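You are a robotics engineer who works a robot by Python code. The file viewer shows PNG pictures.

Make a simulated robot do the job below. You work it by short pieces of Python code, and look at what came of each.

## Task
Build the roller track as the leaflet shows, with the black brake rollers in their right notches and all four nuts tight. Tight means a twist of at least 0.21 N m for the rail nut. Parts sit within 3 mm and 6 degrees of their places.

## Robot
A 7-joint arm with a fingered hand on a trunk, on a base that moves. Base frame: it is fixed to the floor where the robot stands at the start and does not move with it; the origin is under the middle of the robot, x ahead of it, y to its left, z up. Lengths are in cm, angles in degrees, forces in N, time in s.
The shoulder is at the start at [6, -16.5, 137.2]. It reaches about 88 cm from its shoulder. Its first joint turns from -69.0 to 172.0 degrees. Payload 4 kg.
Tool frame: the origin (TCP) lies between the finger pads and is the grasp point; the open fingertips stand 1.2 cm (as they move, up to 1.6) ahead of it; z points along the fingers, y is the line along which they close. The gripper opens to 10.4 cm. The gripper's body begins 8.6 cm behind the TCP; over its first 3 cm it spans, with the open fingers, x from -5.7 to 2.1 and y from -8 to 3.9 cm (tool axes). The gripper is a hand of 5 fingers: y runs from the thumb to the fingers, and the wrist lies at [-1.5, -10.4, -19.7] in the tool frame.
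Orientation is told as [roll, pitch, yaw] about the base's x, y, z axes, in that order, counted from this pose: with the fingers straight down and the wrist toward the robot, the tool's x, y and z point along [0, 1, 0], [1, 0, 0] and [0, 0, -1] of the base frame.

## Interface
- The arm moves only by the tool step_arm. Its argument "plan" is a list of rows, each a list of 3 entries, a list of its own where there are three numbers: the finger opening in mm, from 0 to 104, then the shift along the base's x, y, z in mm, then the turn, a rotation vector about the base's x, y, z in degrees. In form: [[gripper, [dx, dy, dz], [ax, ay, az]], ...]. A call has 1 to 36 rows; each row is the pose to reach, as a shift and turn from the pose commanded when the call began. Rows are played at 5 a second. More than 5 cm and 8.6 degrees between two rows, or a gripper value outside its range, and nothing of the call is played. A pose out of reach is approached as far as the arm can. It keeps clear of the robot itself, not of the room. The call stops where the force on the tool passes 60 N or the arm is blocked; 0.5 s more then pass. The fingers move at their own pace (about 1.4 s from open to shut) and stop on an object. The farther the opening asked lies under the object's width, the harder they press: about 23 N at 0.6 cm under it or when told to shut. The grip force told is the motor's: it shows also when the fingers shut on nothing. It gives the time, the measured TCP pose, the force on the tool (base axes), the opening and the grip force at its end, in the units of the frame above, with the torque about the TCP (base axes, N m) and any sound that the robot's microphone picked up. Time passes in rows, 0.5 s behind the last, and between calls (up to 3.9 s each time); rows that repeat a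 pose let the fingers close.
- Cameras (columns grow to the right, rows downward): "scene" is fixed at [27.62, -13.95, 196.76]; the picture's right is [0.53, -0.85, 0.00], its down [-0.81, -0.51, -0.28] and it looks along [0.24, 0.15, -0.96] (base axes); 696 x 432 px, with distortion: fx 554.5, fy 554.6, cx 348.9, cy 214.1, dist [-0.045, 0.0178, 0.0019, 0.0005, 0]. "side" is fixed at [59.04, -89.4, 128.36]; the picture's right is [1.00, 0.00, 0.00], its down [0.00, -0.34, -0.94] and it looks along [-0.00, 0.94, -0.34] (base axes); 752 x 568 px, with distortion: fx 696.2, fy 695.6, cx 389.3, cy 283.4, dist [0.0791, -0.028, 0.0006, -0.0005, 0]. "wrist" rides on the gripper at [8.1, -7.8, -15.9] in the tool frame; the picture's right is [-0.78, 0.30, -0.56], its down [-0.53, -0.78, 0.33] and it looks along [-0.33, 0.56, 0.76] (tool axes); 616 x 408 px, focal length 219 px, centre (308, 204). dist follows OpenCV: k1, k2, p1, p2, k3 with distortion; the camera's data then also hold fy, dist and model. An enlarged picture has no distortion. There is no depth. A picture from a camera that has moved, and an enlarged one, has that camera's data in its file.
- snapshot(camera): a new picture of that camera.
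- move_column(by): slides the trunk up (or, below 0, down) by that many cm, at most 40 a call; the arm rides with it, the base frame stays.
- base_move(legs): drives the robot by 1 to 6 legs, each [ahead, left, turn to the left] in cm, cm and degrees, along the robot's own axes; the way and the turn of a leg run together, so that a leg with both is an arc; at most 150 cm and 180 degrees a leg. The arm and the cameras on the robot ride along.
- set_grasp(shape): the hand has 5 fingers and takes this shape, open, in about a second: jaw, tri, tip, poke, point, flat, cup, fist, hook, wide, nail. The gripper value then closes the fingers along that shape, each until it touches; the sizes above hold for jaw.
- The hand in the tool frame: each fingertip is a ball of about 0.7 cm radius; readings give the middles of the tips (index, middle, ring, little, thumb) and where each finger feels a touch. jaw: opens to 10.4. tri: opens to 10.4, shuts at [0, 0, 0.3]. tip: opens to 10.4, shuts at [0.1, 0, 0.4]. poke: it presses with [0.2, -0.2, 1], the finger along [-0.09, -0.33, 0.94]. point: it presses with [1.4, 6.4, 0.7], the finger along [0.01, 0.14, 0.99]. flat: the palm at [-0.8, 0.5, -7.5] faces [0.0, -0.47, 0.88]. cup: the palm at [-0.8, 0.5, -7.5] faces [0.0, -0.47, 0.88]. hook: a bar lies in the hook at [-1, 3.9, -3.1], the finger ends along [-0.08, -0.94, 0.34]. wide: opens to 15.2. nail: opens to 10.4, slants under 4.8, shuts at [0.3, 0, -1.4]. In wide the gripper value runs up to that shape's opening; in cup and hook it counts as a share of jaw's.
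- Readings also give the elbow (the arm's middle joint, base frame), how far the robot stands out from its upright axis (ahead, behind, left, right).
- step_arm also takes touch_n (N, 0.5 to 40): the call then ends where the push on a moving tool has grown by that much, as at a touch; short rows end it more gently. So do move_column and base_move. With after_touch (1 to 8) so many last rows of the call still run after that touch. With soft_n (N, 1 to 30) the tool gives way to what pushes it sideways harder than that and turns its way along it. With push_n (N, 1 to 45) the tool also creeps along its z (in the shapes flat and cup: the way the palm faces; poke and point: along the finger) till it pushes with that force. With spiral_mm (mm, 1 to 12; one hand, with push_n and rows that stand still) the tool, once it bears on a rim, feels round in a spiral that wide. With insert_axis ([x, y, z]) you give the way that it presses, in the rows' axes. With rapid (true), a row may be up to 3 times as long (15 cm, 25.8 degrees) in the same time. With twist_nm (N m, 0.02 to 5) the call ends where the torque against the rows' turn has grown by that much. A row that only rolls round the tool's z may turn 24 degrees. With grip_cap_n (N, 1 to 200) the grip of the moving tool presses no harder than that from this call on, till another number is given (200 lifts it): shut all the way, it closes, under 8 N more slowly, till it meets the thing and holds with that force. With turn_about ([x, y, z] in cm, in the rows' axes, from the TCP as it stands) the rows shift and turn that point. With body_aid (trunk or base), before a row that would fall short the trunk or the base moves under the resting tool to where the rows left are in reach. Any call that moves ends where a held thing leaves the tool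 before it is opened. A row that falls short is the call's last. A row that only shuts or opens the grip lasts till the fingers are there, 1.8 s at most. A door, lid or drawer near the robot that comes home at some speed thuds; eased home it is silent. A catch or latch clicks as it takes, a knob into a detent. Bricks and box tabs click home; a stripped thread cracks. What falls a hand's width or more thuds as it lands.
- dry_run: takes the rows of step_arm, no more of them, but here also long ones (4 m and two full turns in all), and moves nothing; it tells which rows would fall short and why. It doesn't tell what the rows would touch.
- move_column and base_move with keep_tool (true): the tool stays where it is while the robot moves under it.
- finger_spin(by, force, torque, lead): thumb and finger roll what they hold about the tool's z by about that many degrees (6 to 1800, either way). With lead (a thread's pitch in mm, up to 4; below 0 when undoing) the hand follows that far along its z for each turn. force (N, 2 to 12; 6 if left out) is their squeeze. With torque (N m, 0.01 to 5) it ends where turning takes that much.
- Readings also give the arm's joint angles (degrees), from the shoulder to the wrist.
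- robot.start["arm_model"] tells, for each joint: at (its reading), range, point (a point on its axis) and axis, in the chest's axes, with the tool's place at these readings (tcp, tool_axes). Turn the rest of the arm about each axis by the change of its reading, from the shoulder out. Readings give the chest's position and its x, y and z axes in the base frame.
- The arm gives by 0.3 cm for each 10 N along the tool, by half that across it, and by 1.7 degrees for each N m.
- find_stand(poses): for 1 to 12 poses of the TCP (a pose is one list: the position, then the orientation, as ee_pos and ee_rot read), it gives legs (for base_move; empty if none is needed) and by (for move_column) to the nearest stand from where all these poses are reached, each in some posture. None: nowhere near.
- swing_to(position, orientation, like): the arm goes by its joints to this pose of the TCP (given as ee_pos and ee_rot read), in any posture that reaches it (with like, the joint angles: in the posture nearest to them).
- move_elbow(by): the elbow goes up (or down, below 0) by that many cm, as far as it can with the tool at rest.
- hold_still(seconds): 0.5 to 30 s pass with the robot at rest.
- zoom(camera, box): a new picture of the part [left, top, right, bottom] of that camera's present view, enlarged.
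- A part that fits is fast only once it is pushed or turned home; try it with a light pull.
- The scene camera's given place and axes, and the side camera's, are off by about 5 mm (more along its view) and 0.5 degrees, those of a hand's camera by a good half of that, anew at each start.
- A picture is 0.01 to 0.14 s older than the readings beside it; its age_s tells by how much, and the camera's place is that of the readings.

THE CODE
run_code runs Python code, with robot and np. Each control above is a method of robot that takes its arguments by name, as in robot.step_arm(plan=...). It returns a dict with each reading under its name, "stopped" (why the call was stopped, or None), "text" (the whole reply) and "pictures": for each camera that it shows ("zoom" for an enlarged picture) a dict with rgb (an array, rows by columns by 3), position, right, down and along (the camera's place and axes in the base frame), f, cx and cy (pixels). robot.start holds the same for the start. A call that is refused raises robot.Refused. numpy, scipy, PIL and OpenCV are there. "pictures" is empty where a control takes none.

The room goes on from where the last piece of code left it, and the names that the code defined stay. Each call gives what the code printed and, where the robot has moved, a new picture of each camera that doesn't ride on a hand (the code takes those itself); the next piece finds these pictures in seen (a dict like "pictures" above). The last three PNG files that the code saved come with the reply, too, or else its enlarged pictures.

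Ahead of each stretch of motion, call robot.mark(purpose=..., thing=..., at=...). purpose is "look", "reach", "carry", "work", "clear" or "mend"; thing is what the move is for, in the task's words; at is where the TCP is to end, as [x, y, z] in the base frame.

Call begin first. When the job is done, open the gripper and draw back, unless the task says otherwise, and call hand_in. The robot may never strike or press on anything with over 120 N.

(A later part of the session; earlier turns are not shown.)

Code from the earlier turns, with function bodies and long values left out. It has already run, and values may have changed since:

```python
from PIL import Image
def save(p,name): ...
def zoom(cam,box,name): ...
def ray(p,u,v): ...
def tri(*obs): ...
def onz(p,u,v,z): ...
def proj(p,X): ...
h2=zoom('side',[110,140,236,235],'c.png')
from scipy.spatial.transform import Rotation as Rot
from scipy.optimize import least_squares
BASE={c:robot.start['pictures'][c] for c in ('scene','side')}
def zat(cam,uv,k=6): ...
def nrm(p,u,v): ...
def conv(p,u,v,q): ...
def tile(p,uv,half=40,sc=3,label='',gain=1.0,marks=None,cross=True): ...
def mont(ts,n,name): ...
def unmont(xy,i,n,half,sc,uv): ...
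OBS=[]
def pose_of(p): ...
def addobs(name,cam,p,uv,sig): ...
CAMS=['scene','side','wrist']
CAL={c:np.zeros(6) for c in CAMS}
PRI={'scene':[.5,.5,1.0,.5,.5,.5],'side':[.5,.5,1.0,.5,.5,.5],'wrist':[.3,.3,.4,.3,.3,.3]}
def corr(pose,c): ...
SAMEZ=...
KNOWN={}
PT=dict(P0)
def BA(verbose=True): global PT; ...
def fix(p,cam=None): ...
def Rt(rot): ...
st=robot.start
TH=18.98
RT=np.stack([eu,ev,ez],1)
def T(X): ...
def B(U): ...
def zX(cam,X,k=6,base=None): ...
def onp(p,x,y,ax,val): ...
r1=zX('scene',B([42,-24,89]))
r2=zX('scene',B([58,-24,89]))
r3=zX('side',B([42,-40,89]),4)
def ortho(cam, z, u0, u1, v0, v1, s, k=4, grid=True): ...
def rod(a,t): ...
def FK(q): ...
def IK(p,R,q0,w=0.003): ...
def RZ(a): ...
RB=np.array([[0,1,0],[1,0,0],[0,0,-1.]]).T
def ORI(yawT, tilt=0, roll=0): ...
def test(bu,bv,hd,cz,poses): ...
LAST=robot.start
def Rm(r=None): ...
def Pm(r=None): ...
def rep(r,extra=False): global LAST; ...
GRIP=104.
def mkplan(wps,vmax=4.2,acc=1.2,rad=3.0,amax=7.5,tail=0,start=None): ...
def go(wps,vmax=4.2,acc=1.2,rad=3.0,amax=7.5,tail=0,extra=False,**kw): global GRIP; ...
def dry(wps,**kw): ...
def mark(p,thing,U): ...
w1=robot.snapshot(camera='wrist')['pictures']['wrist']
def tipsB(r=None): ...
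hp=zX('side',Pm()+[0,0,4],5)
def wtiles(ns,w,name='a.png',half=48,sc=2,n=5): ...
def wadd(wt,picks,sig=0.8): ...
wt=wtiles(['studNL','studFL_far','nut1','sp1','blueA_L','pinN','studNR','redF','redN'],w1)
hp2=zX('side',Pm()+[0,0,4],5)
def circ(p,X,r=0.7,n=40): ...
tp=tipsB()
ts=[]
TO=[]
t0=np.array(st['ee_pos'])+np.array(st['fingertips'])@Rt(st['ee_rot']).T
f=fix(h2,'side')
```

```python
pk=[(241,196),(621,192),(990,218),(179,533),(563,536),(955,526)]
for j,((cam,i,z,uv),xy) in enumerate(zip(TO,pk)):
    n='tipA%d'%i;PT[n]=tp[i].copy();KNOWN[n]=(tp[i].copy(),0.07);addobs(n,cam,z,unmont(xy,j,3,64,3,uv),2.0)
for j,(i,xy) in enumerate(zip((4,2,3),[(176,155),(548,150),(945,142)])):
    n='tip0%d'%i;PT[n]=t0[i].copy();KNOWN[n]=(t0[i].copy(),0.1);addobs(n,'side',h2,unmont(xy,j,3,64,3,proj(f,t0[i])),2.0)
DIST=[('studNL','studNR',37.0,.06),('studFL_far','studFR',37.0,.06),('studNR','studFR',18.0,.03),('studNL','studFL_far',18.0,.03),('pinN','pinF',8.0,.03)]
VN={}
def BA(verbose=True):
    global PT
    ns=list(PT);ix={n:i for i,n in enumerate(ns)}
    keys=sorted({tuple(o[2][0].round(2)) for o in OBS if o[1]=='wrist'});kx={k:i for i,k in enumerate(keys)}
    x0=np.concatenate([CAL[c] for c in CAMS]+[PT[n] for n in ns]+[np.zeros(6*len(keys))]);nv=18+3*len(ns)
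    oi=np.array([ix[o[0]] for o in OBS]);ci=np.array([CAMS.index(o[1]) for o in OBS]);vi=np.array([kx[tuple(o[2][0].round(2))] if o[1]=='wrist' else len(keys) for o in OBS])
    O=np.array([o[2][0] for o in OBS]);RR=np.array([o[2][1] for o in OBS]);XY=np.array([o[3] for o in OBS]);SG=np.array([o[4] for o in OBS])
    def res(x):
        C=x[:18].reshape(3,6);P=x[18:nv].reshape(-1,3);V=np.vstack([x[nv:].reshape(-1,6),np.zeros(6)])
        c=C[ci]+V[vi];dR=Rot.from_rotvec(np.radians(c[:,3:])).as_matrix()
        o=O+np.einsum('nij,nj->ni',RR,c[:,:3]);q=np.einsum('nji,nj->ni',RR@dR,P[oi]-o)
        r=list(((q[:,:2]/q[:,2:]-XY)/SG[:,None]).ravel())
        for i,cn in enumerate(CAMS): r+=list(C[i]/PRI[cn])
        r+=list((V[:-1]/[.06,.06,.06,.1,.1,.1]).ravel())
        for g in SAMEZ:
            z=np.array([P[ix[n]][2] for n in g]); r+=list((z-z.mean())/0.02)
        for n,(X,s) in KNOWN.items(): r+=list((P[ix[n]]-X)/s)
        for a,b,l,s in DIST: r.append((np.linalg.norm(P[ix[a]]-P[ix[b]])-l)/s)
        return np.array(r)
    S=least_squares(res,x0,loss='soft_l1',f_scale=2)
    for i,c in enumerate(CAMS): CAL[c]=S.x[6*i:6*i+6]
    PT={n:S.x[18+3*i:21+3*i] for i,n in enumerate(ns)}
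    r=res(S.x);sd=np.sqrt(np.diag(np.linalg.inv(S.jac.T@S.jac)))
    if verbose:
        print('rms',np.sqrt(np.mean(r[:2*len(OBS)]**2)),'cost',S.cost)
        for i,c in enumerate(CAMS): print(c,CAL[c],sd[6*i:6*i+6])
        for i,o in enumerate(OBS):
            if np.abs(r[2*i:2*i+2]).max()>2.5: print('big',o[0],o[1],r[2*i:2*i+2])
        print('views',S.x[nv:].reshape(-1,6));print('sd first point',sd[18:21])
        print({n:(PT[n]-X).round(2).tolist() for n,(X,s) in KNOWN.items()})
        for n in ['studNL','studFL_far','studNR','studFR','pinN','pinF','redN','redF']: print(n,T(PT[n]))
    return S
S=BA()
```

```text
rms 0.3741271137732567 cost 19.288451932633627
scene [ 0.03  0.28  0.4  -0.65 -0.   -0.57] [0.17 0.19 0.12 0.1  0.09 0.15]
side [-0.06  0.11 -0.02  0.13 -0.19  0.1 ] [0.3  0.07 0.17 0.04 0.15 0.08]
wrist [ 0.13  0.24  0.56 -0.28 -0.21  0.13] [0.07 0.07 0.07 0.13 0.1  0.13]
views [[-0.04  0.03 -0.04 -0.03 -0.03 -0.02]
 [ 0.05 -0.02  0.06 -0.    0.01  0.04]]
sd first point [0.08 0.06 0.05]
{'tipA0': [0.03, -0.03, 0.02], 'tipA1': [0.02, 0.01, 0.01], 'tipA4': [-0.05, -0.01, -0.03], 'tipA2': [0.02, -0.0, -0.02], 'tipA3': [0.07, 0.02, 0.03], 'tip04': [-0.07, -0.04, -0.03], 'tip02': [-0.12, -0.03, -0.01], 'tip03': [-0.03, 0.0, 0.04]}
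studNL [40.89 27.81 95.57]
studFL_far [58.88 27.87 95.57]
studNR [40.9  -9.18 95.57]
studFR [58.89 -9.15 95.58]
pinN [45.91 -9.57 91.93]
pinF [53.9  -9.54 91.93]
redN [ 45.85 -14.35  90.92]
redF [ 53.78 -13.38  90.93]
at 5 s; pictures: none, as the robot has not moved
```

```python
rc=T((PT['redN']+PT['redF'])/2);d_=T(PT['redF']-PT['redN']);ra=np.degrees(np.arctan2(d_[1],d_[0]));print(rc,ra)
go([([rc[0],rc[1],100],ORI(90+ra),32),([rc[0],rc[1],93.5],None,32)],tail=1)
print(LAST['joint angles'],T(LAST['elbow']))
def wshot(name='b.png'):
    w=robot.snapshot(camera='wrist')['pictures']['wrist'];w['cam']='wrist'
    if name: Image.fromarray((255*(w['rgb']/255.)**0.8).astype(np.uint8)).resize((1232,816),Image.LANCZOS).save(name)
    return w
w2=wshot()
wt=wtiles(['studNL','studFL_far','studNR','pinN','redN','redF','pinF','nut1','sp1','sp4'],w2)
```

```text
[ 49.81 -13.86  90.93] 6.9567624074569
t=8.5 T [ 49.96 -13.86  93.59] rpyT [ 0.  -0.5 97.1] F [-0.3 -0.4 -0.1] M [ 0.02 -0.02  0.01] open 3.12 grip 0.1 stop: None
{"joints allow a turn about the tool's z of": [190.0, -150.0]}
[34.6, 64.4, -62.6, 102.4, 99.4, -52.7, -69.4] [ 30.1  -44.13 124.74]
at 9 s; pictures: scene, side, b.png, a.png
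```

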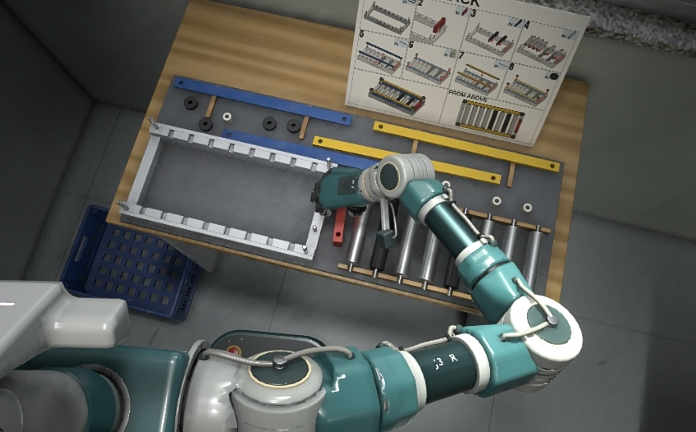

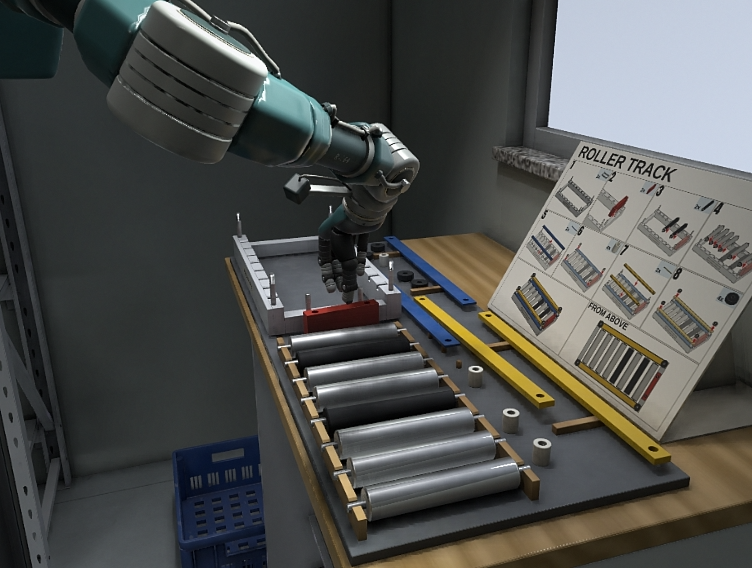

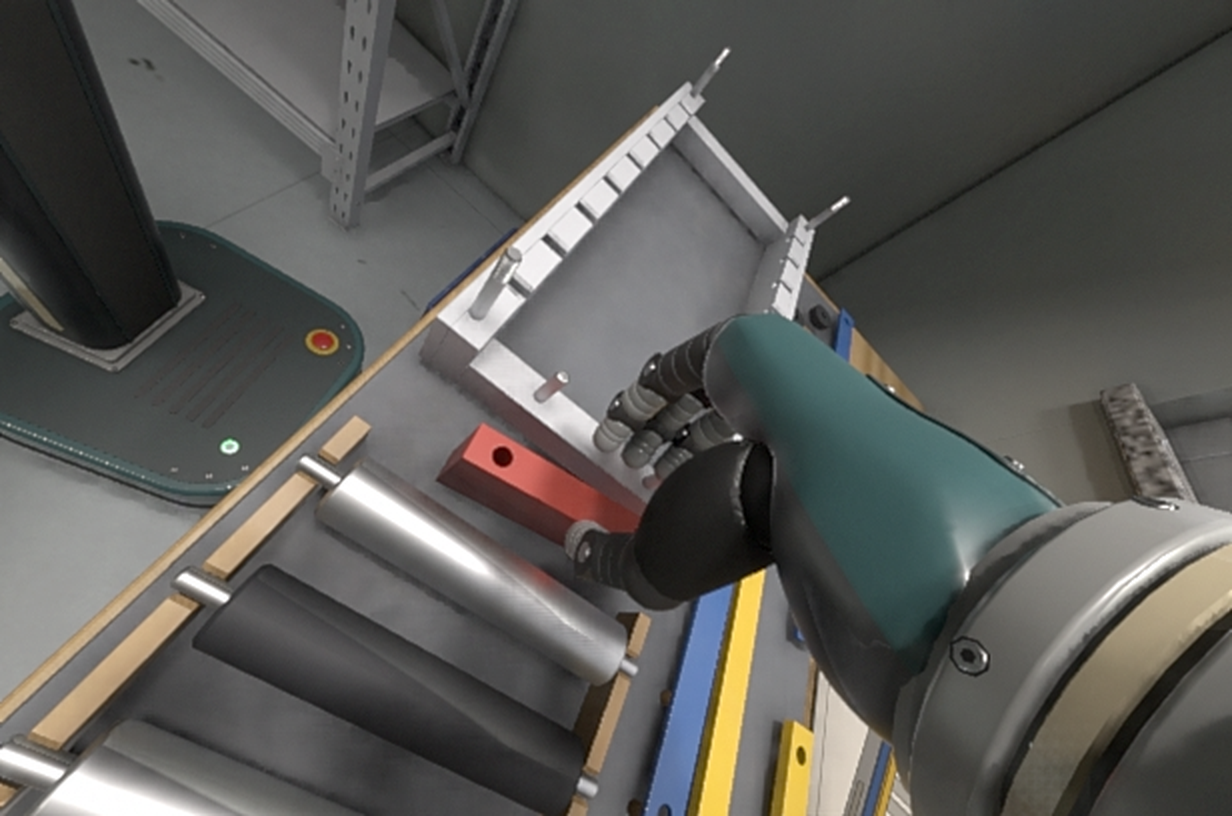

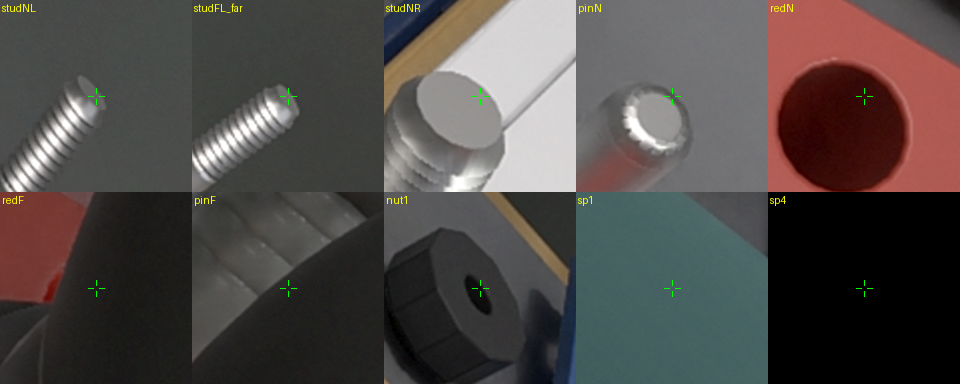

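```python
wadd(wt,[(91,92),(289,99),(459,109),(658,118),(844,126),None,None,(479,295),None,None])
wt=wtiles(['blueB_R','yelB_L'],w2)
S=BA()
print(LAST['fingertips'])
tp=tipsB();ts=[];TO=[]
for cam,i in(('side',0),('side',4),('side',1)):
    z=zat(cam,proj(fix(BASE[cam],cam),tp[i]));f=fix(z);uv=proj(f,tp[i]);TO.append((cam,i,z,uv))
    ts.append(tile(z,uv,64,3,cam+str(i),2.0,marks=circ(f,tp[i],n=80)))
mont(ts,3,'b.png')
```

```text
rms 0.4053255392460962 cost 24.93030488765413
scene [-0.03  0.27  0.32 -0.66  0.09 -0.51] [0.16 0.17 0.11 0.09 0.09 0.14]
side [-0.09  0.12 -0.22  0.11 -0.14  0.13] [0.28 0.07 0.15 0.03 0.13 0.07]
wrist [ 0.15  0.18  0.66 -0.34 -0.14  0.19] [0.06 0.06 0.06 0.1  0.09 0.12]
views [[-0.05  0.04 -0.07 -0.01 -0.05 -0.02]
 [ 0.04  0.03 -0.   -0.03  0.04  0.01]
 [ 0.01 -0.06  0.1   0.01 -0.    0.03]]
sd first point [0.07 0.05 0.05]
{'tipA0': [0.07, -0.05, 0.01], 'tipA1': [0.04, -0.02, 0.03], 'tipA4': [-0.03, -0.03, -0.01], 'tipA2': [0.05, 0.0, -0.03], 'tipA3': [0.11, 0.02, 0.03], 'tip04': [-0.06, -0.03, -0.04], 'tip02': [-0.1, -0.03, -0.02], 'tip03': [-0.01, 0.0, 0.03]}
studNL [40.95 27.73 95.57]
studFL_far [58.94 27.77 95.56]
studNR [40.92 -9.25 95.56]
studFR [58.92 -9.25 95.57]
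pinN [45.93 -9.66 91.91]
pinF [53.92 -9.64 91.92]
redN [ 45.86 -14.44  90.91]
redF [ 53.81 -13.48  90.92]
[[0.59, 2.28, 0.44], [-1.09, 2.29, 0.37], [-2.67, 2.42, -0.01], [-4.17, 2.6, -1.19], [-0.01, -2.32, 0.24]]
at 9 s; pictures: a.png, b.png
```

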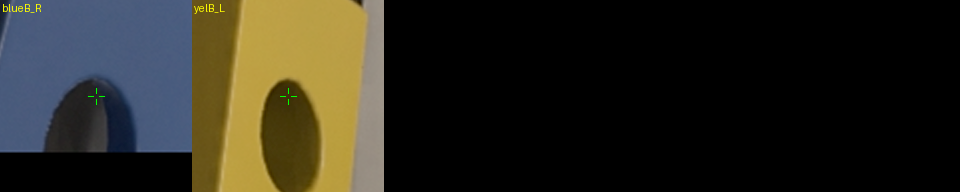

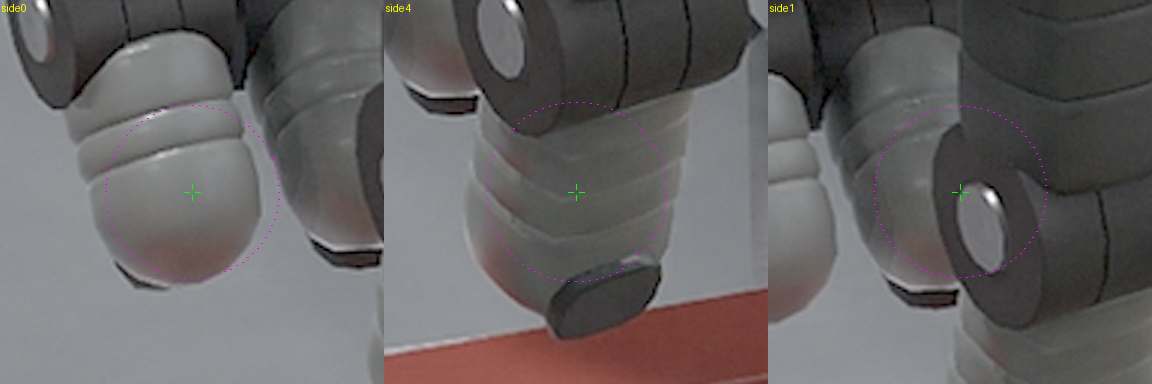

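```python
wadd(wt,[None,(291,136)],1.5)
for j,((cam,i,z,uv),xy) in enumerate(zip(TO[:2],[(175,200),(568,215)])):
    n='tipB%d'%i;PT[n]=tp[i].copy();KNOWN[n]=(tp[i].copy(),0.1);addobs(n,cam,z,unmont(xy,j,3,64,3,uv),2.0)
S=BA()
rc=T((PT['redN']+PT['redF'])/2)
go([([rc[0],rc[1],90.35],ORI(90+ra),28)],vmax=1.5,touch_n=6)
def grip(g,n=1,**kw):
    global GRIP
    r=robot.step_arm(plan=[[float(g),[0,0,0],[0,0,0]]]*n,**kw);GRIP=float(g);return rep(r)
if LAST['stopped'] is None:
    grip(8);print(LAST['fingertips'])
w=wshot()
```

```text
rms 0.4019997294498982 cost 26.774176651219072
scene [-0.01  0.25  0.32 -0.65  0.07 -0.59] [0.16 0.17 0.11 0.09 0.08 0.12]
side [ 0.07  0.09 -0.2   0.11 -0.21  0.09] [0.24 0.07 0.15 0.03 0.12 0.07]
wrist [ 0.18  0.2   0.66 -0.29 -0.15  0.13] [0.06 0.06 0.06 0.09 0.08 0.11]
views [[-0.05  0.04 -0.07 -0.01 -0.05 -0.02]
 [ 0.03  0.02 -0.01 -0.03  0.04  0.01]
 [ 0.02 -0.06  0.11  0.    0.    0.02]]
sd first point [0.07 0.05 0.04]
{'tipA0': [0.08, -0.05, 0.03], 'tipA1': [0.05, -0.01, 0.04], 'tipA4': [-0.01, -0.03, -0.0], 'tipA2': [0.06, 0.0, -0.02], 'tipA3': [0.12, 0.02, 0.04], 'tip04': [-0.06, -0.03, -0.04], 'tip02': [-0.09, -0.03, -0.01], 'tip03': [-0.01, 0.01, 0.04], 'tipB0': [-0.09, -0.02, -0.03], 'tipB4': [-0.02, -0.04, -0.12]}
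studNL [40.93 27.72 95.59]
studFL_far [58.92 27.79 95.58]
studNR [40.95 -9.25 95.58]
studFR [58.95 -9.23 95.59]
pinN [45.97 -9.66 91.93]
pinF [53.96 -9.63 91.94]
redN [ 45.9  -14.44  90.93]
redF [ 53.84 -13.47  90.94]
t=10.2 T [ 49.95 -13.87  90.27] rpyT [ 0.  0. 97.] F [-0.4 -0.1 -0.3] M [-0.01  0.01  0.01] open 2.79 grip 0.0 stop: None
{"joints allow a turn about the tool's z of": [200.0, -150.0]}
t=12.3 T [ 49.82 -13.88  90.28] rpyT [ 0.  -0.1 96.9] F [-0.5 -0.6  0. ] M [-0.02  0.04  0.  ] open 1.27 grip 18.5 stop: None
{'mean force': [0.1, -0.16, 0.07], 'touch': [[0.75, 1.0, 0.4], [-0.99, 0.75, 0.3], [-2.64, 0.57, -0.06], None, [0.07, -0.87, 0.17]], "joints allow a turn about the tool's z of": [200.0, -150.0]}
[[0.67, 1.37, 0.46], [-1.11, 1.38, 0.35], [-2.61, 1.07, 0.1], [-4.32, 1.14, -1.14], [0.15, -1.45, 0.21]]
at 12 s; pictures: scene, side, b.png
```

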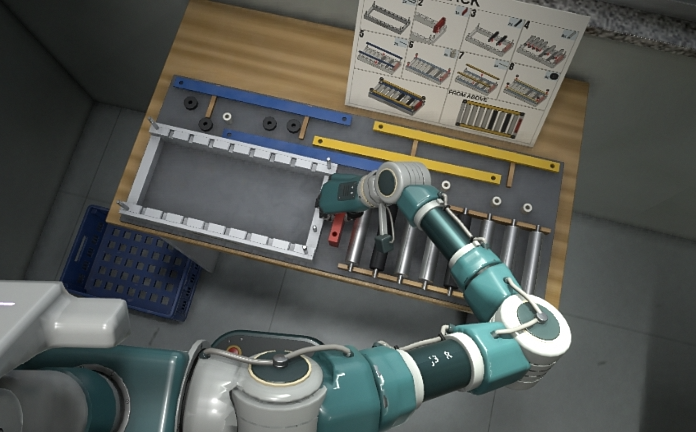

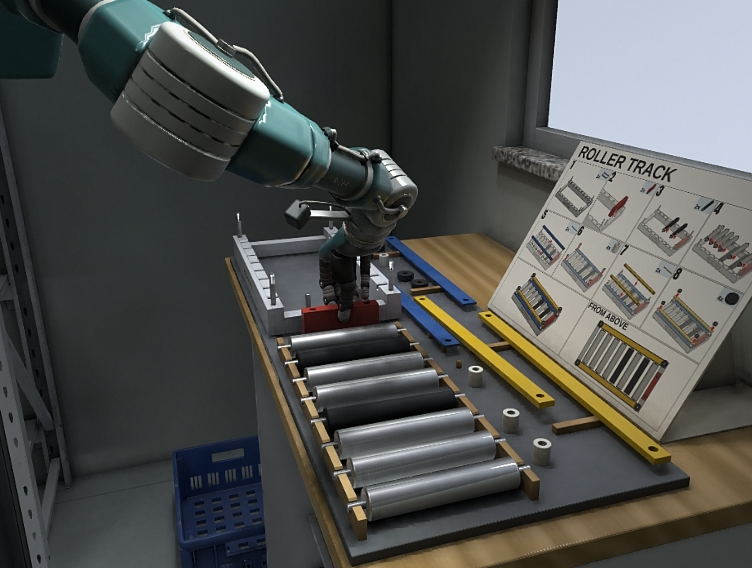

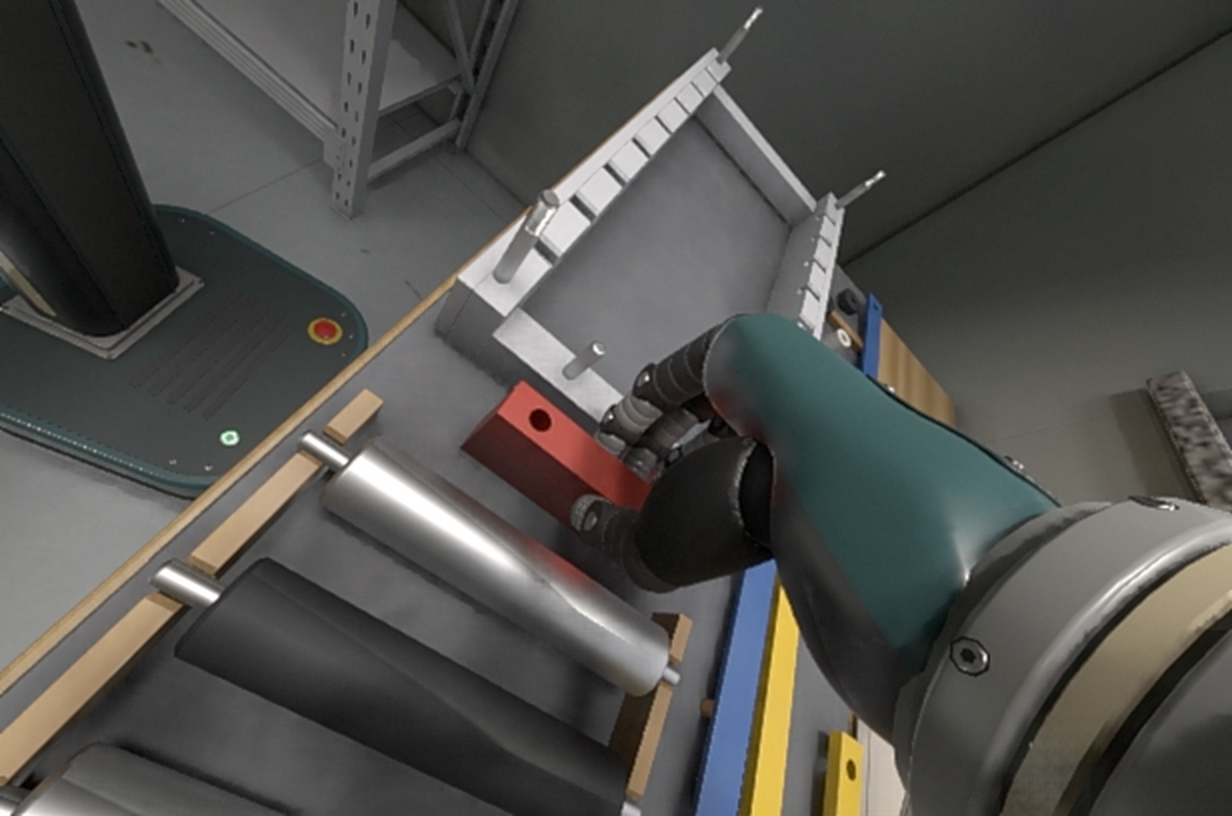

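```python
a=zX('scene',B([47,-13.5,90]));save(a,'a.png')
b=zX('side',B([50,-13.5,90]));save(b,'b.png')
c=zX('wrist',B([46,-13.5,90]),4,base=w);save(c,'c.png')
```

```text
at 12 s; pictures: a.png, b.png, c.png
```

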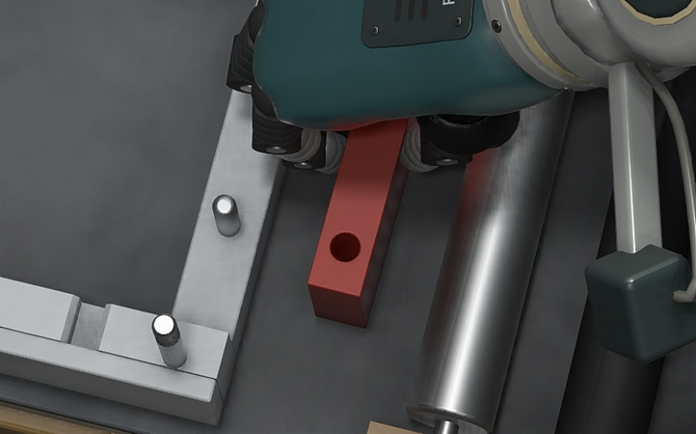

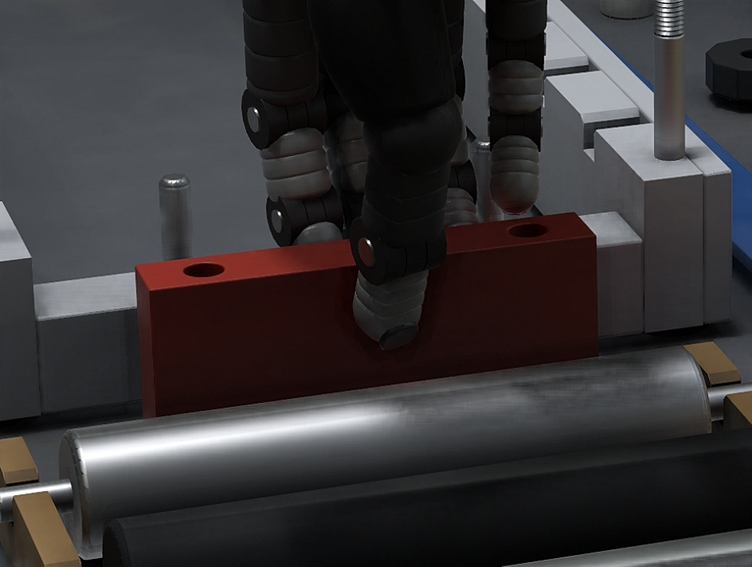

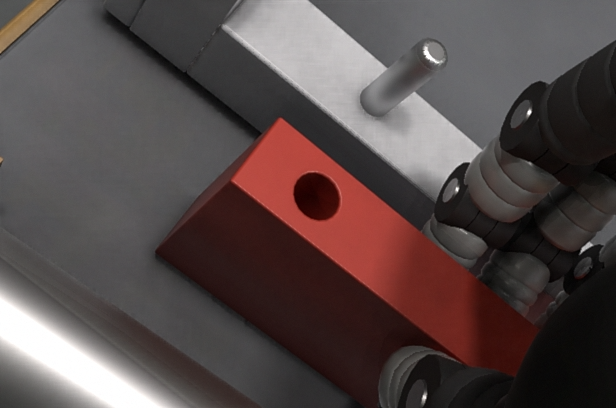

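```python
def fitpose(obs,U0,rpy0=(0,0,0),verbose=True):
    def res(x):
        R=Rot.from_euler('xyz',x[3:],degrees=True).as_matrix();r=[]
        for p,m,uv in obs:
            X=B(x[:3]+R@np.array(m,float));dist=np.linalg.norm(X-p['position'])
            r+=list((proj(p,X)-uv)*dist/p['f'])
        return np.array(r)
    S=least_squares(res,np.r_[U0,rpy0])
    if verbose: print('pose',S.x,'res(cm)',np.abs(S.fun).max().round(3),np.sqrt(np.mean(S.fun**2)).round(3))
    return S.x[:3],Rot.from_euler('xyz',S.x[3:],degrees=True).as_matrix()
hN,hF=(-4,0,0),(4,0,0);l,wd,hh=5.5,.88,4.6
obs=[(a,hN,(345,246)),(a,(-l,wd,0),(308,283)),(a,(-l,-wd,0),(361,296)),(a,(-l,wd,-hh),(316,317)),(a,(-l,-wd,-hh),(365,327)),
(b,hN,(203,270)),(b,hF,(528,230)),(b,(-l,wd,0),(135,265)),(b,(-l,-wd,0),(149,291)),(b,(l,wd,0),(573,211)),(b,(l,-wd,0),(596,234))]
Uo,Ro=fitpose(obs,rc)
fitpose(obs+[(c,hN,(317,196)),(c,(-l,wd,0),(280,118)),(c,(-l,-wd,0),(232,181)),(c,(-l,-wd,-hh),(156,252))],rc)
def toolfor(Uo,Ro,Ut,Rt_):
    """tool pose (table position, base rotation) that takes the object from (Uo,Ro) to (Ut,Rt_)"""
    D=Rt_@Ro.T
    return np.array(Ut)+D@(T(Pm())-Uo), RT@D@RT.T@Rm()
pc=T((PT['pinN']+PT['pinF'])/2)
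U1,R1=toolfor(Uo,Ro,[pc[0],pc[1],pc[2]+hh+0.7],RZ(0.15));print(U1,Rot.from_matrix(RZ(-TH)@R1@RB.T).as_euler('xyz',degrees=True))
```

```text
pose [ 49.76 -13.74  91.05  -1.42   0.18   0.18] res(cm) 0.043 0.022
pose [ 49.8  -13.69  91.01  -1.57   0.22   0.84] res(cm) 0.105 0.047
[50.03 -9.76 96.46] [-0.34 -1.49 96.9 ]
at 12 s; pictures: none, as the robot has not moved
```

```python
mark('carry','red end stop',[U1[0],U1[1],U1[2]-3.4])
u0=T(Pm())
go([([u0[0],u0[1],U1[2]+0.4],None,None),(U1,R1,None)],vmax=2.5,rad=2,tail=2)
w=wshot(None)
a=zX('scene',B([47,-9.6,95]));save(a,'a.png')
b=zX('side',B([50,-9.6,94]));save(b,'b.png')
c=zX('wrist',B([46,-9.6,94.5]),4,base=w);save(c,'c.png')
```

```text
t=14.2 T [49.98 -9.89 96.79] rpyT [-0.4 -1.1 96.9] F [ 0.5  0.2 -0.7] M [ 0.   -0.02  0.01] open 1.27 grip 18.0 stop: None
{'mean force': [-0.11, 0.36, -0.87], 'touch': [[0.59, 0.94, 0.47], [-1.04, 0.81, 0.32], [-2.67, 0.59, -0.01], None, [-0.02, -0.96, 0.2]], "joints allow a turn about the tool's z of": [180.0, -160.0]}
at 14 s; pictures: scene, side, a.png, b.png, c.png
```

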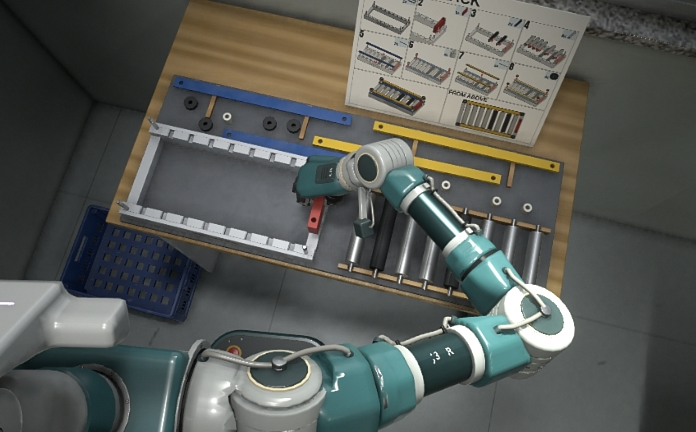

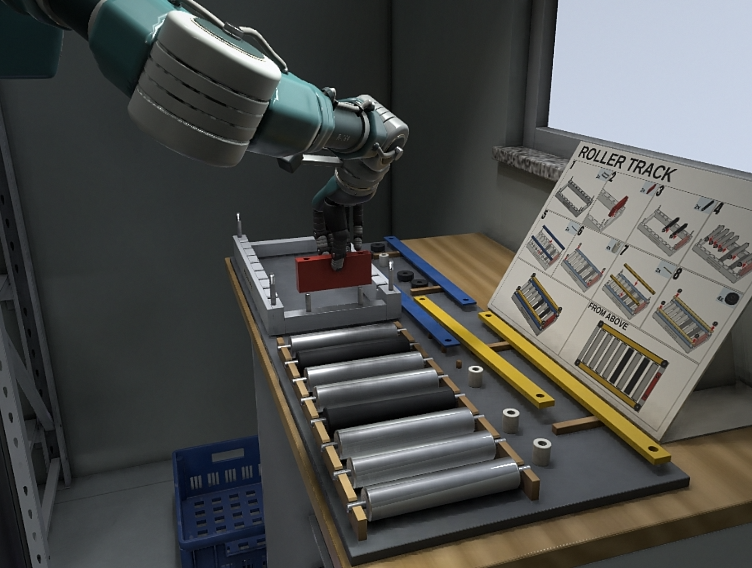

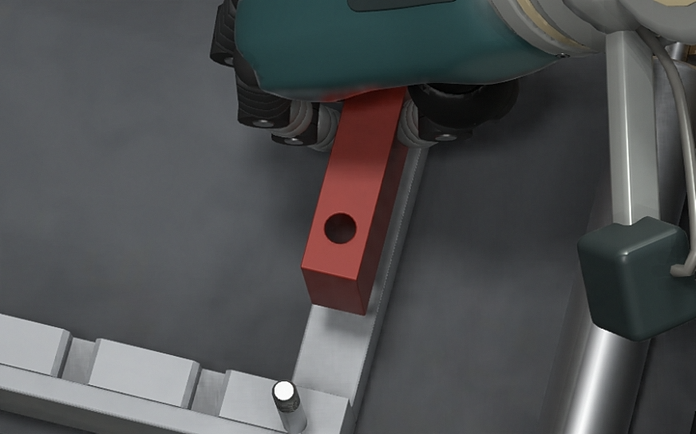

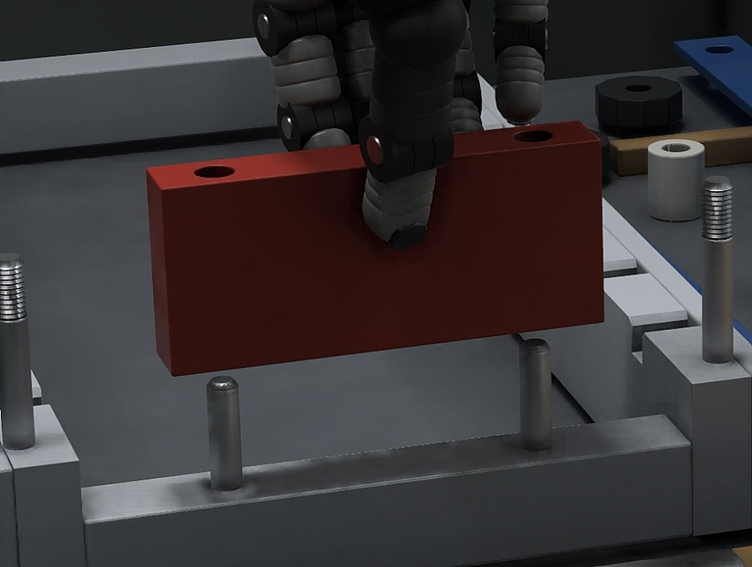

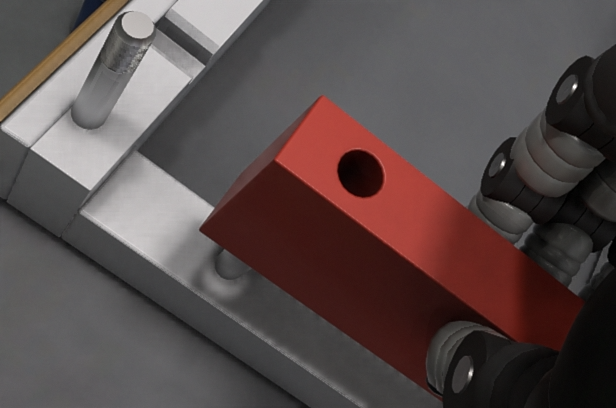

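```python
obs=[(a,hN,(340,228)),(a,(-l,wd,0),(302,267)),(a,(-l,-wd,0),(357,280)),(a,(-l,wd,-hh),(311,303)),(a,(-l,-wd,-hh),(364,315)),
(b,hN,(214,171)),(b,hF,(533,136)),(b,(-l,wd,0),(147,168)),(b,(-l,-wd,0),(161,190)),(b,(l,wd,0),(579,120)),(b,(l,-wd,0),(601,139)),(b,(-l,-wd,-hh),(173,376)),(b,(l,-wd,-hh),(604,321))]
Uo,Ro=fitpose(obs,[50,-9.6,97])
print(proj(c,PT['studNR']),'obs 138,25', proj(a,PT['studNR']),'obs 284,391',proj(b,PT['pinN']),proj(b,PT['pinF']))
oc=[(c,hN,(361,173)),(c,(-l,wd,0),(322,96)),(c,(-l,-wd,0),(276,161)),(c,(-l,-wd,-hh),(200,230))]
for p,m,uv in oc: print(proj(p,B(Uo+Ro@np.array(m)))-uv)
for m in(hN,hF): print('hole bottom',Uo+Ro@(np.array(m)-[0,0,hh]))
print(T(PT['pinN']),T(PT['pinF']))
```

```text
pose [49.99 -9.79 97.34 -0.23 -0.24  0.75] res(cm) 0.11 0.038
[135.94  20.83] obs 138,25 [283.62 390.44] obs 284,391 [221.92 379.57] [533.62 341.8 ]
[-3.06 -2.87]
[-3.4  -4.54]
[-4.77 -5.05]
[-1.77 -5.03]
hole bottom [46.01 -9.87 92.72]
hole bottom [54.01 -9.76 92.76]
[45.97 -9.66 91.93] [53.96 -9.63 91.94]
at 14 s; pictures: none, as the robot has not moved
```

```python
Ua,Ra=toolfor(Uo,Ro,[pc[0],pc[1],97.0],RZ(0.2))
go([(Ua,Ra,None,0.5),(Ua-[0,0,3.5],None,None,0.5)],rad=0.2,touch_n=5)
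b=zX('side',B([50,-9.6,92]));save(b,'b.png')
```

```text
t=16.6 T [50.01 -9.77 93.2 ] rpyT [-0.3 -1.1 96.3] F [-1.3 -0.5 -0.2] M [-0.03  0.01  0.  ] open 1.36 grip 18.9 stop: stopped in row 8: the force on the tool changed by as much as was asked; the commanded pose now lies on the row's line, as far along as the tool got
{'touch': [[0.56, 0.92, 0.38], [-1.0, 0.85, 0.21], [-2.7, 0.58, 0.12], None, [-0.01, -0.84, 0.21]], "joints allow a turn about the tool's z of": [180.0, -160.0], 'stopped in row 8': "the force on the tool changed by as much as was asked; the commanded pose now lies on the row's line, as far along as the tool got"}
at 17 s; pictures: scene, side, b.png
```

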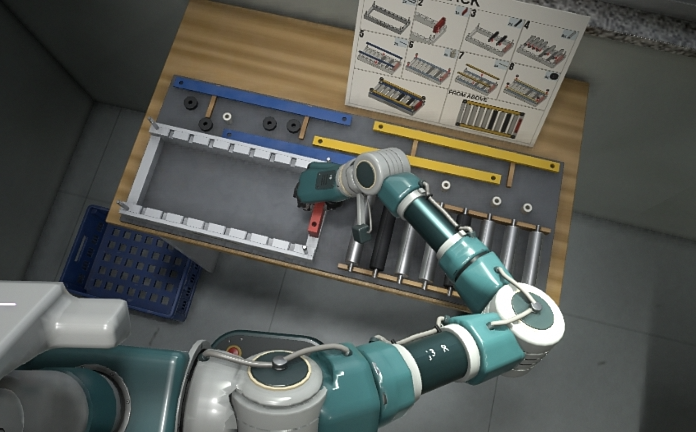

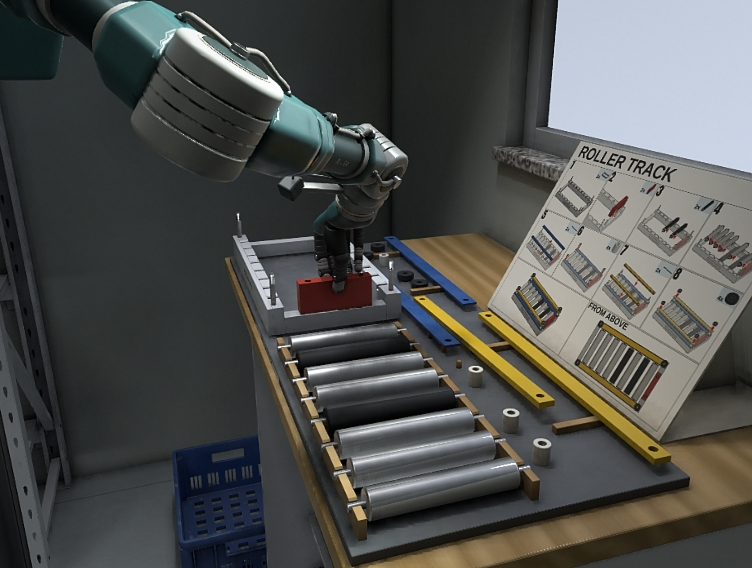

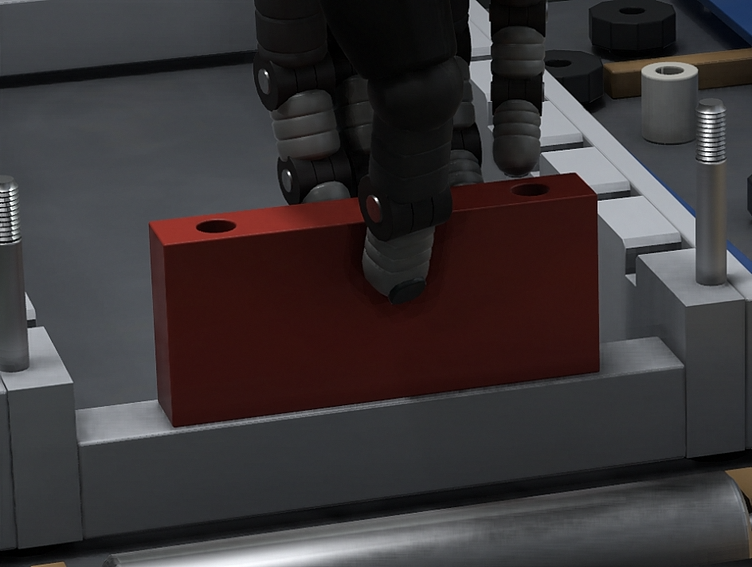

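```python
def refix(p):
    q=dict(p);f=fix(BASE[p['cam']],p['cam'])
    for k in('position','right','down','along'): q[k]=f[k]
    return q
r1,r2,r3=refix(r1),refix(r2),refix(r3)
print('axle3 near end',[T(x) if i==0 else x for i,x in enumerate(tri((r1,449,313),(r3,211,128)))])
print('axle4 near end',[T(x) if i==0 else x for i,x in enumerate(tri((r1,599,349),(r3,246,207)))])
print('axle2 near end',[T(x) if i==0 else x for i,x in enumerate(tri((r1,301,277),(r3,180,60)))])
im1=ortho('scene',88.3,38,44,-57,-15,30,k=6);im2=ortho('scene',88.3,54,60,-57,-15,30,k=6)
im3=ortho('scene',90.73,38.5,44.5,-12,30,30,k=6);im4=ortho('scene',90.73,55.5,61.5,-12,30,30,k=6)
mont([im2,im1,im4,im3],1,'a.png')
```

```text
axle3 near end [array([ 39.9 , -28.22,  87.87]), [0.02, 0.02]]
axle4 near end [array([ 39.92, -33.24,  87.84]), [0.03, 0.03]]
axle2 near end [array([ 39.89, -23.23,  87.81]), [0.03, 0.03]]
at 17 s; pictures: a.png
```

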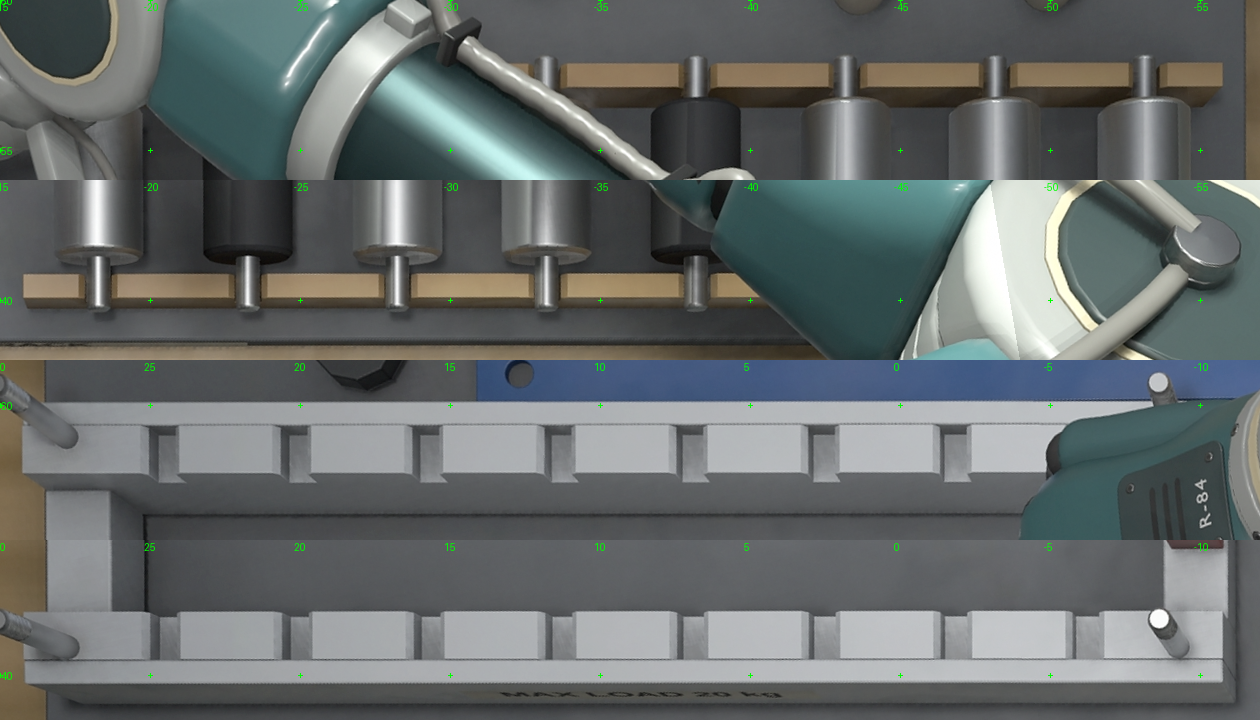

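```python
u0=T(Pm())
mark('clear','red end stop',u0+[0,0,4])
grip(28)
RV=[-18.25,-23.23,-28.22,-33.2,-38.2,-43.2,-48.17,-53.15]
NV=[-6.16+4.4*k for k in range(8)]
mark('reach','black brake roller',[48.9,RV[1],88.75])
go([(u0+[0,0,5],None,32),([48.9,RV[1],96.5],ORI(90),60)],rad=2.5)
rep(robot.set_grasp(shape='tri'));GRIP=104.
print(LAST['fingertips'])
go([([48.9,RV[1],94],ORI(90),36,0.6),([48.9,RV[1],91.5],ORI(90),35,1)],tail=1)
print(LAST['fingertips'])
w=wshot('c.png')
a=zX('scene',B([47,-23,90]));save(a,'a.png')
b=zX('side',B([49,-23,92]),5);save(b,'b.png')
```

```text
t=17.8 T [49.98 -9.55 93.26] rpyT [-0.3 -1.1 96.3] F [ 0.6 -0.5  0.2] M [ 0.03 -0.02  0.  ] open 2.78 grip 0.0 stop: None
{'mean force': [0.2, -0.39, 0.38], "joints allow a turn about the tool's z of": [180.0, -160.0]}
t=20.0 T [ 48.88 -23.47  96.56] rpyT [-0.3 -0.2 90.3] F [-0.1  0.7 -0.7] M [ 0.   -0.05  0.  ] open 5.91 grip 0.0 stop: None
{"joints allow a turn about the tool's z of": [30.0, -140.0]}
t=20.9 T [ 48.88 -23.45  96.56] rpyT [-0.3 -0.3 90.3] F [-0.3  0.   0.2] M [ 0.01 -0.   -0.01] open 9.77 grip 0.1 stop: None
[[0.9, 5.73, 0.3], [-0.89, 5.83, 0.43], [-2.47, -0.82, -5.14], [-3.59, -0.88, -5.65], [-0.07, -5.88, 0.24]]
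t=23.4 T [ 48.97 -23.22  91.44] rpyT [ 0.4  0.  89.7] F [-0.8  0.6  0.3] M [0.   0.   0.01] open 3.52 grip 0.1 stop: None
{"joints allow a turn about the tool's z of": [30.0, -140.0]}
[[0.81, 2.33, 0.38], [-0.9, 2.52, 0.34], [-2.54, -0.64, -5.49], [-3.78, -0.81, -6.18], [0.0, -2.48, 0.3]]
at 23 s; pictures: scene, side, c.png, a.png, b.png
```

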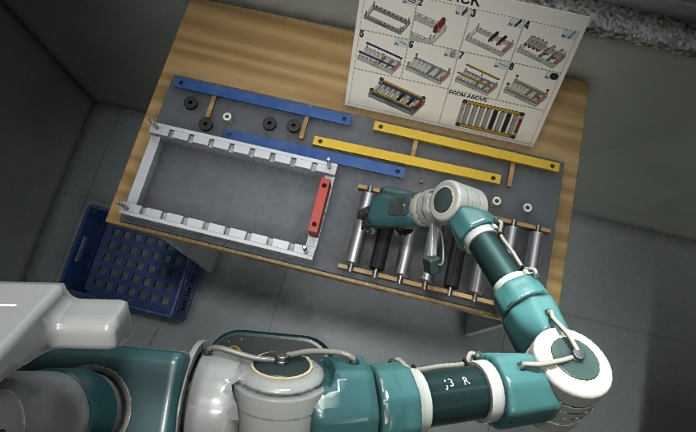

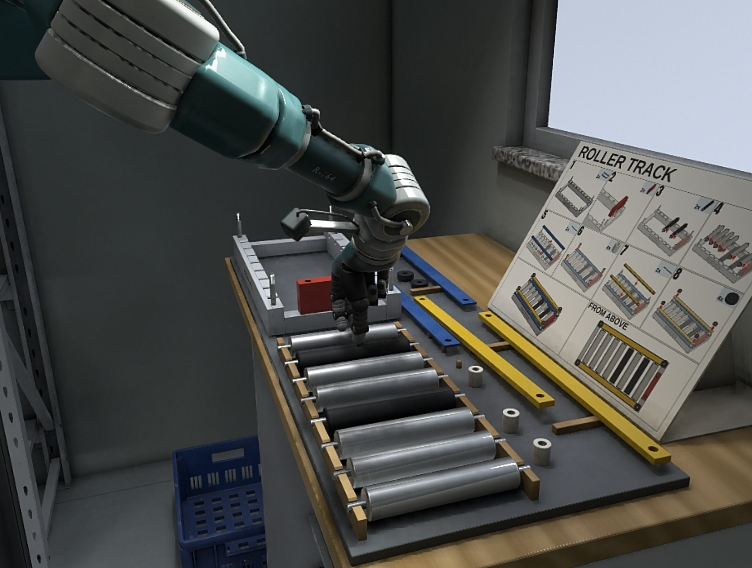

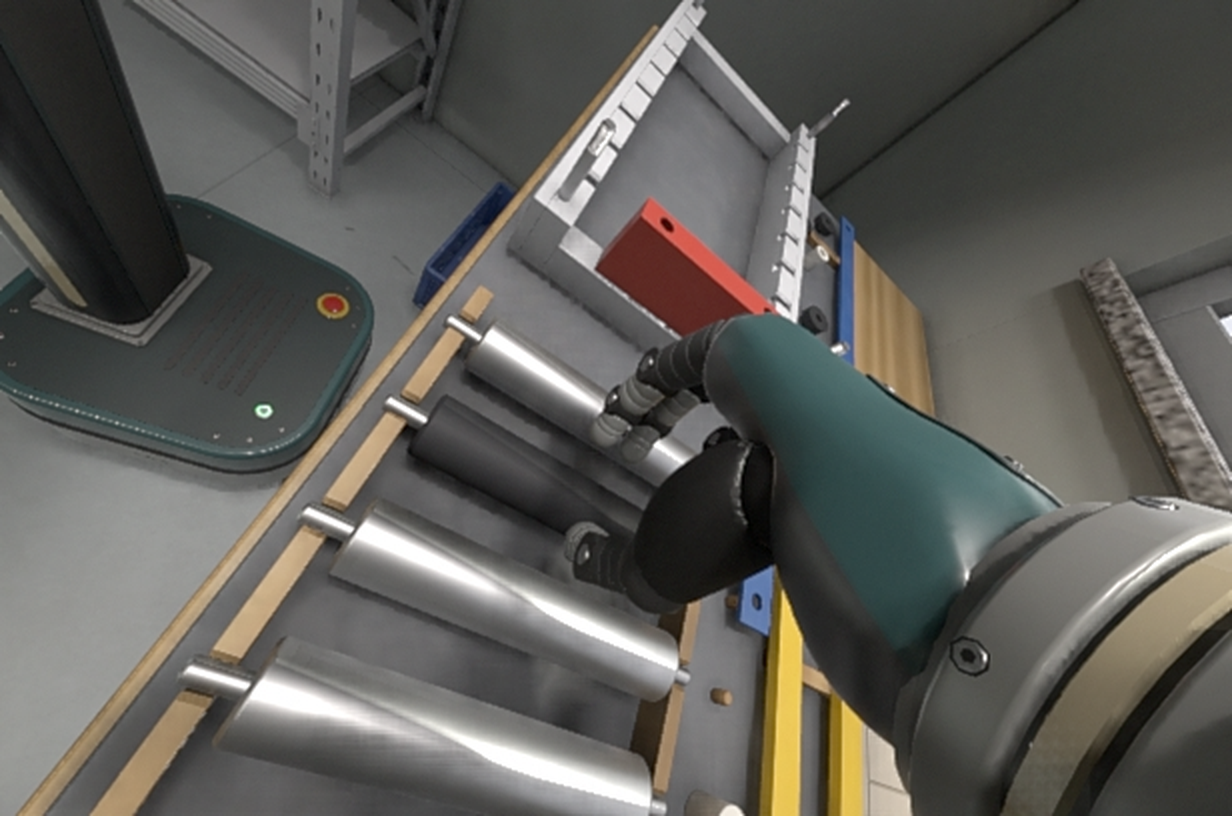

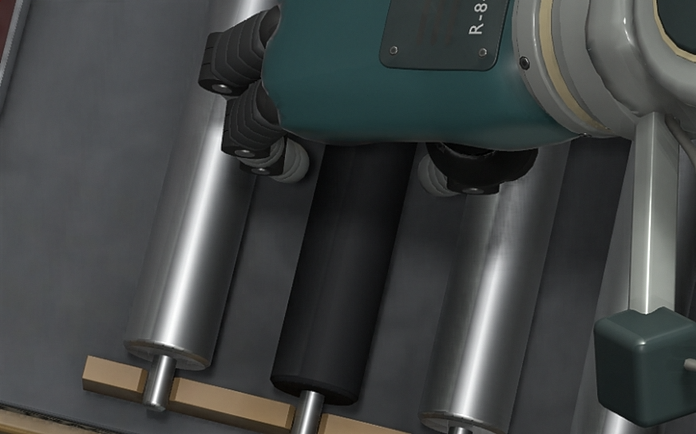

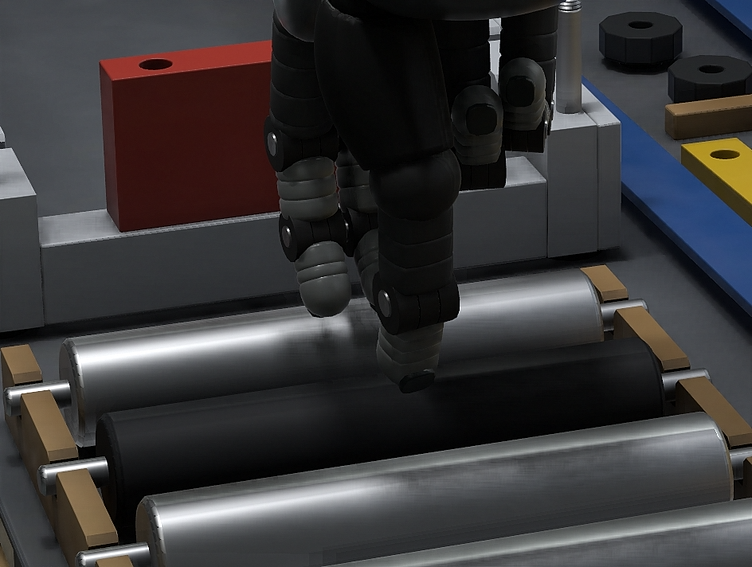

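```python
go([([48.93,RV[1],88.65],ORI(90),35)],vmax=1.0,touch_n=4)
grip(20,grip_cap_n=16);print(LAST['fingertips'])
a=zX('scene',B([45,-23,88]));save(a,'a.png')
b=zX('side',B([49,-23,90]),5);save(b,'b.png')
```

```text
t=25.1 T [ 49.2  -23.12  89.24] rpyT [-0.1 -0.1 90. ] F [-1.  -0.4  0.8] M [-0.    0.02  0.  ] open 3.51 grip 0.2 stop: stopped in row 4: the force on the tool changed by as much as was asked; the commanded pose now lies on the row's line, as far along as the tool got
{'touch': [None, [-0.85, 4.16, 0.04], None, None, None], "joints allow a turn about the tool's z of": [30.0, -140.0], 'stopped in row 4': "the force on the tool changed by as much as was asked; the commanded pose now lies on the row's line, as far along as the tool got"}
t=26.4 T [ 49.19 -23.1   89.26] rpyT [ 0.  -0.1 89.7] F [0.3 0.3 0.8] M [ 0.01 -0.03  0.01] open 2.15 grip 4.8 stop: None
{'mean force': [0.11, -0.22, 0.22], 'touch': [[0.89, 1.05, 0.69], [-0.87, 1.06, 0.74], None, None, [-0.04, -1.51, 0.64]], "joints allow a turn about the tool's z of": [30.0, -140.0]}
[[0.95, 1.63, 0.33], [-0.93, 1.57, 0.27], [-2.5, -0.69, -5.94], [-3.62, -0.77, -6.57], [0.02, -2.04, 0.35]]
at 26 s; pictures: scene, side, a.png, b.png
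```

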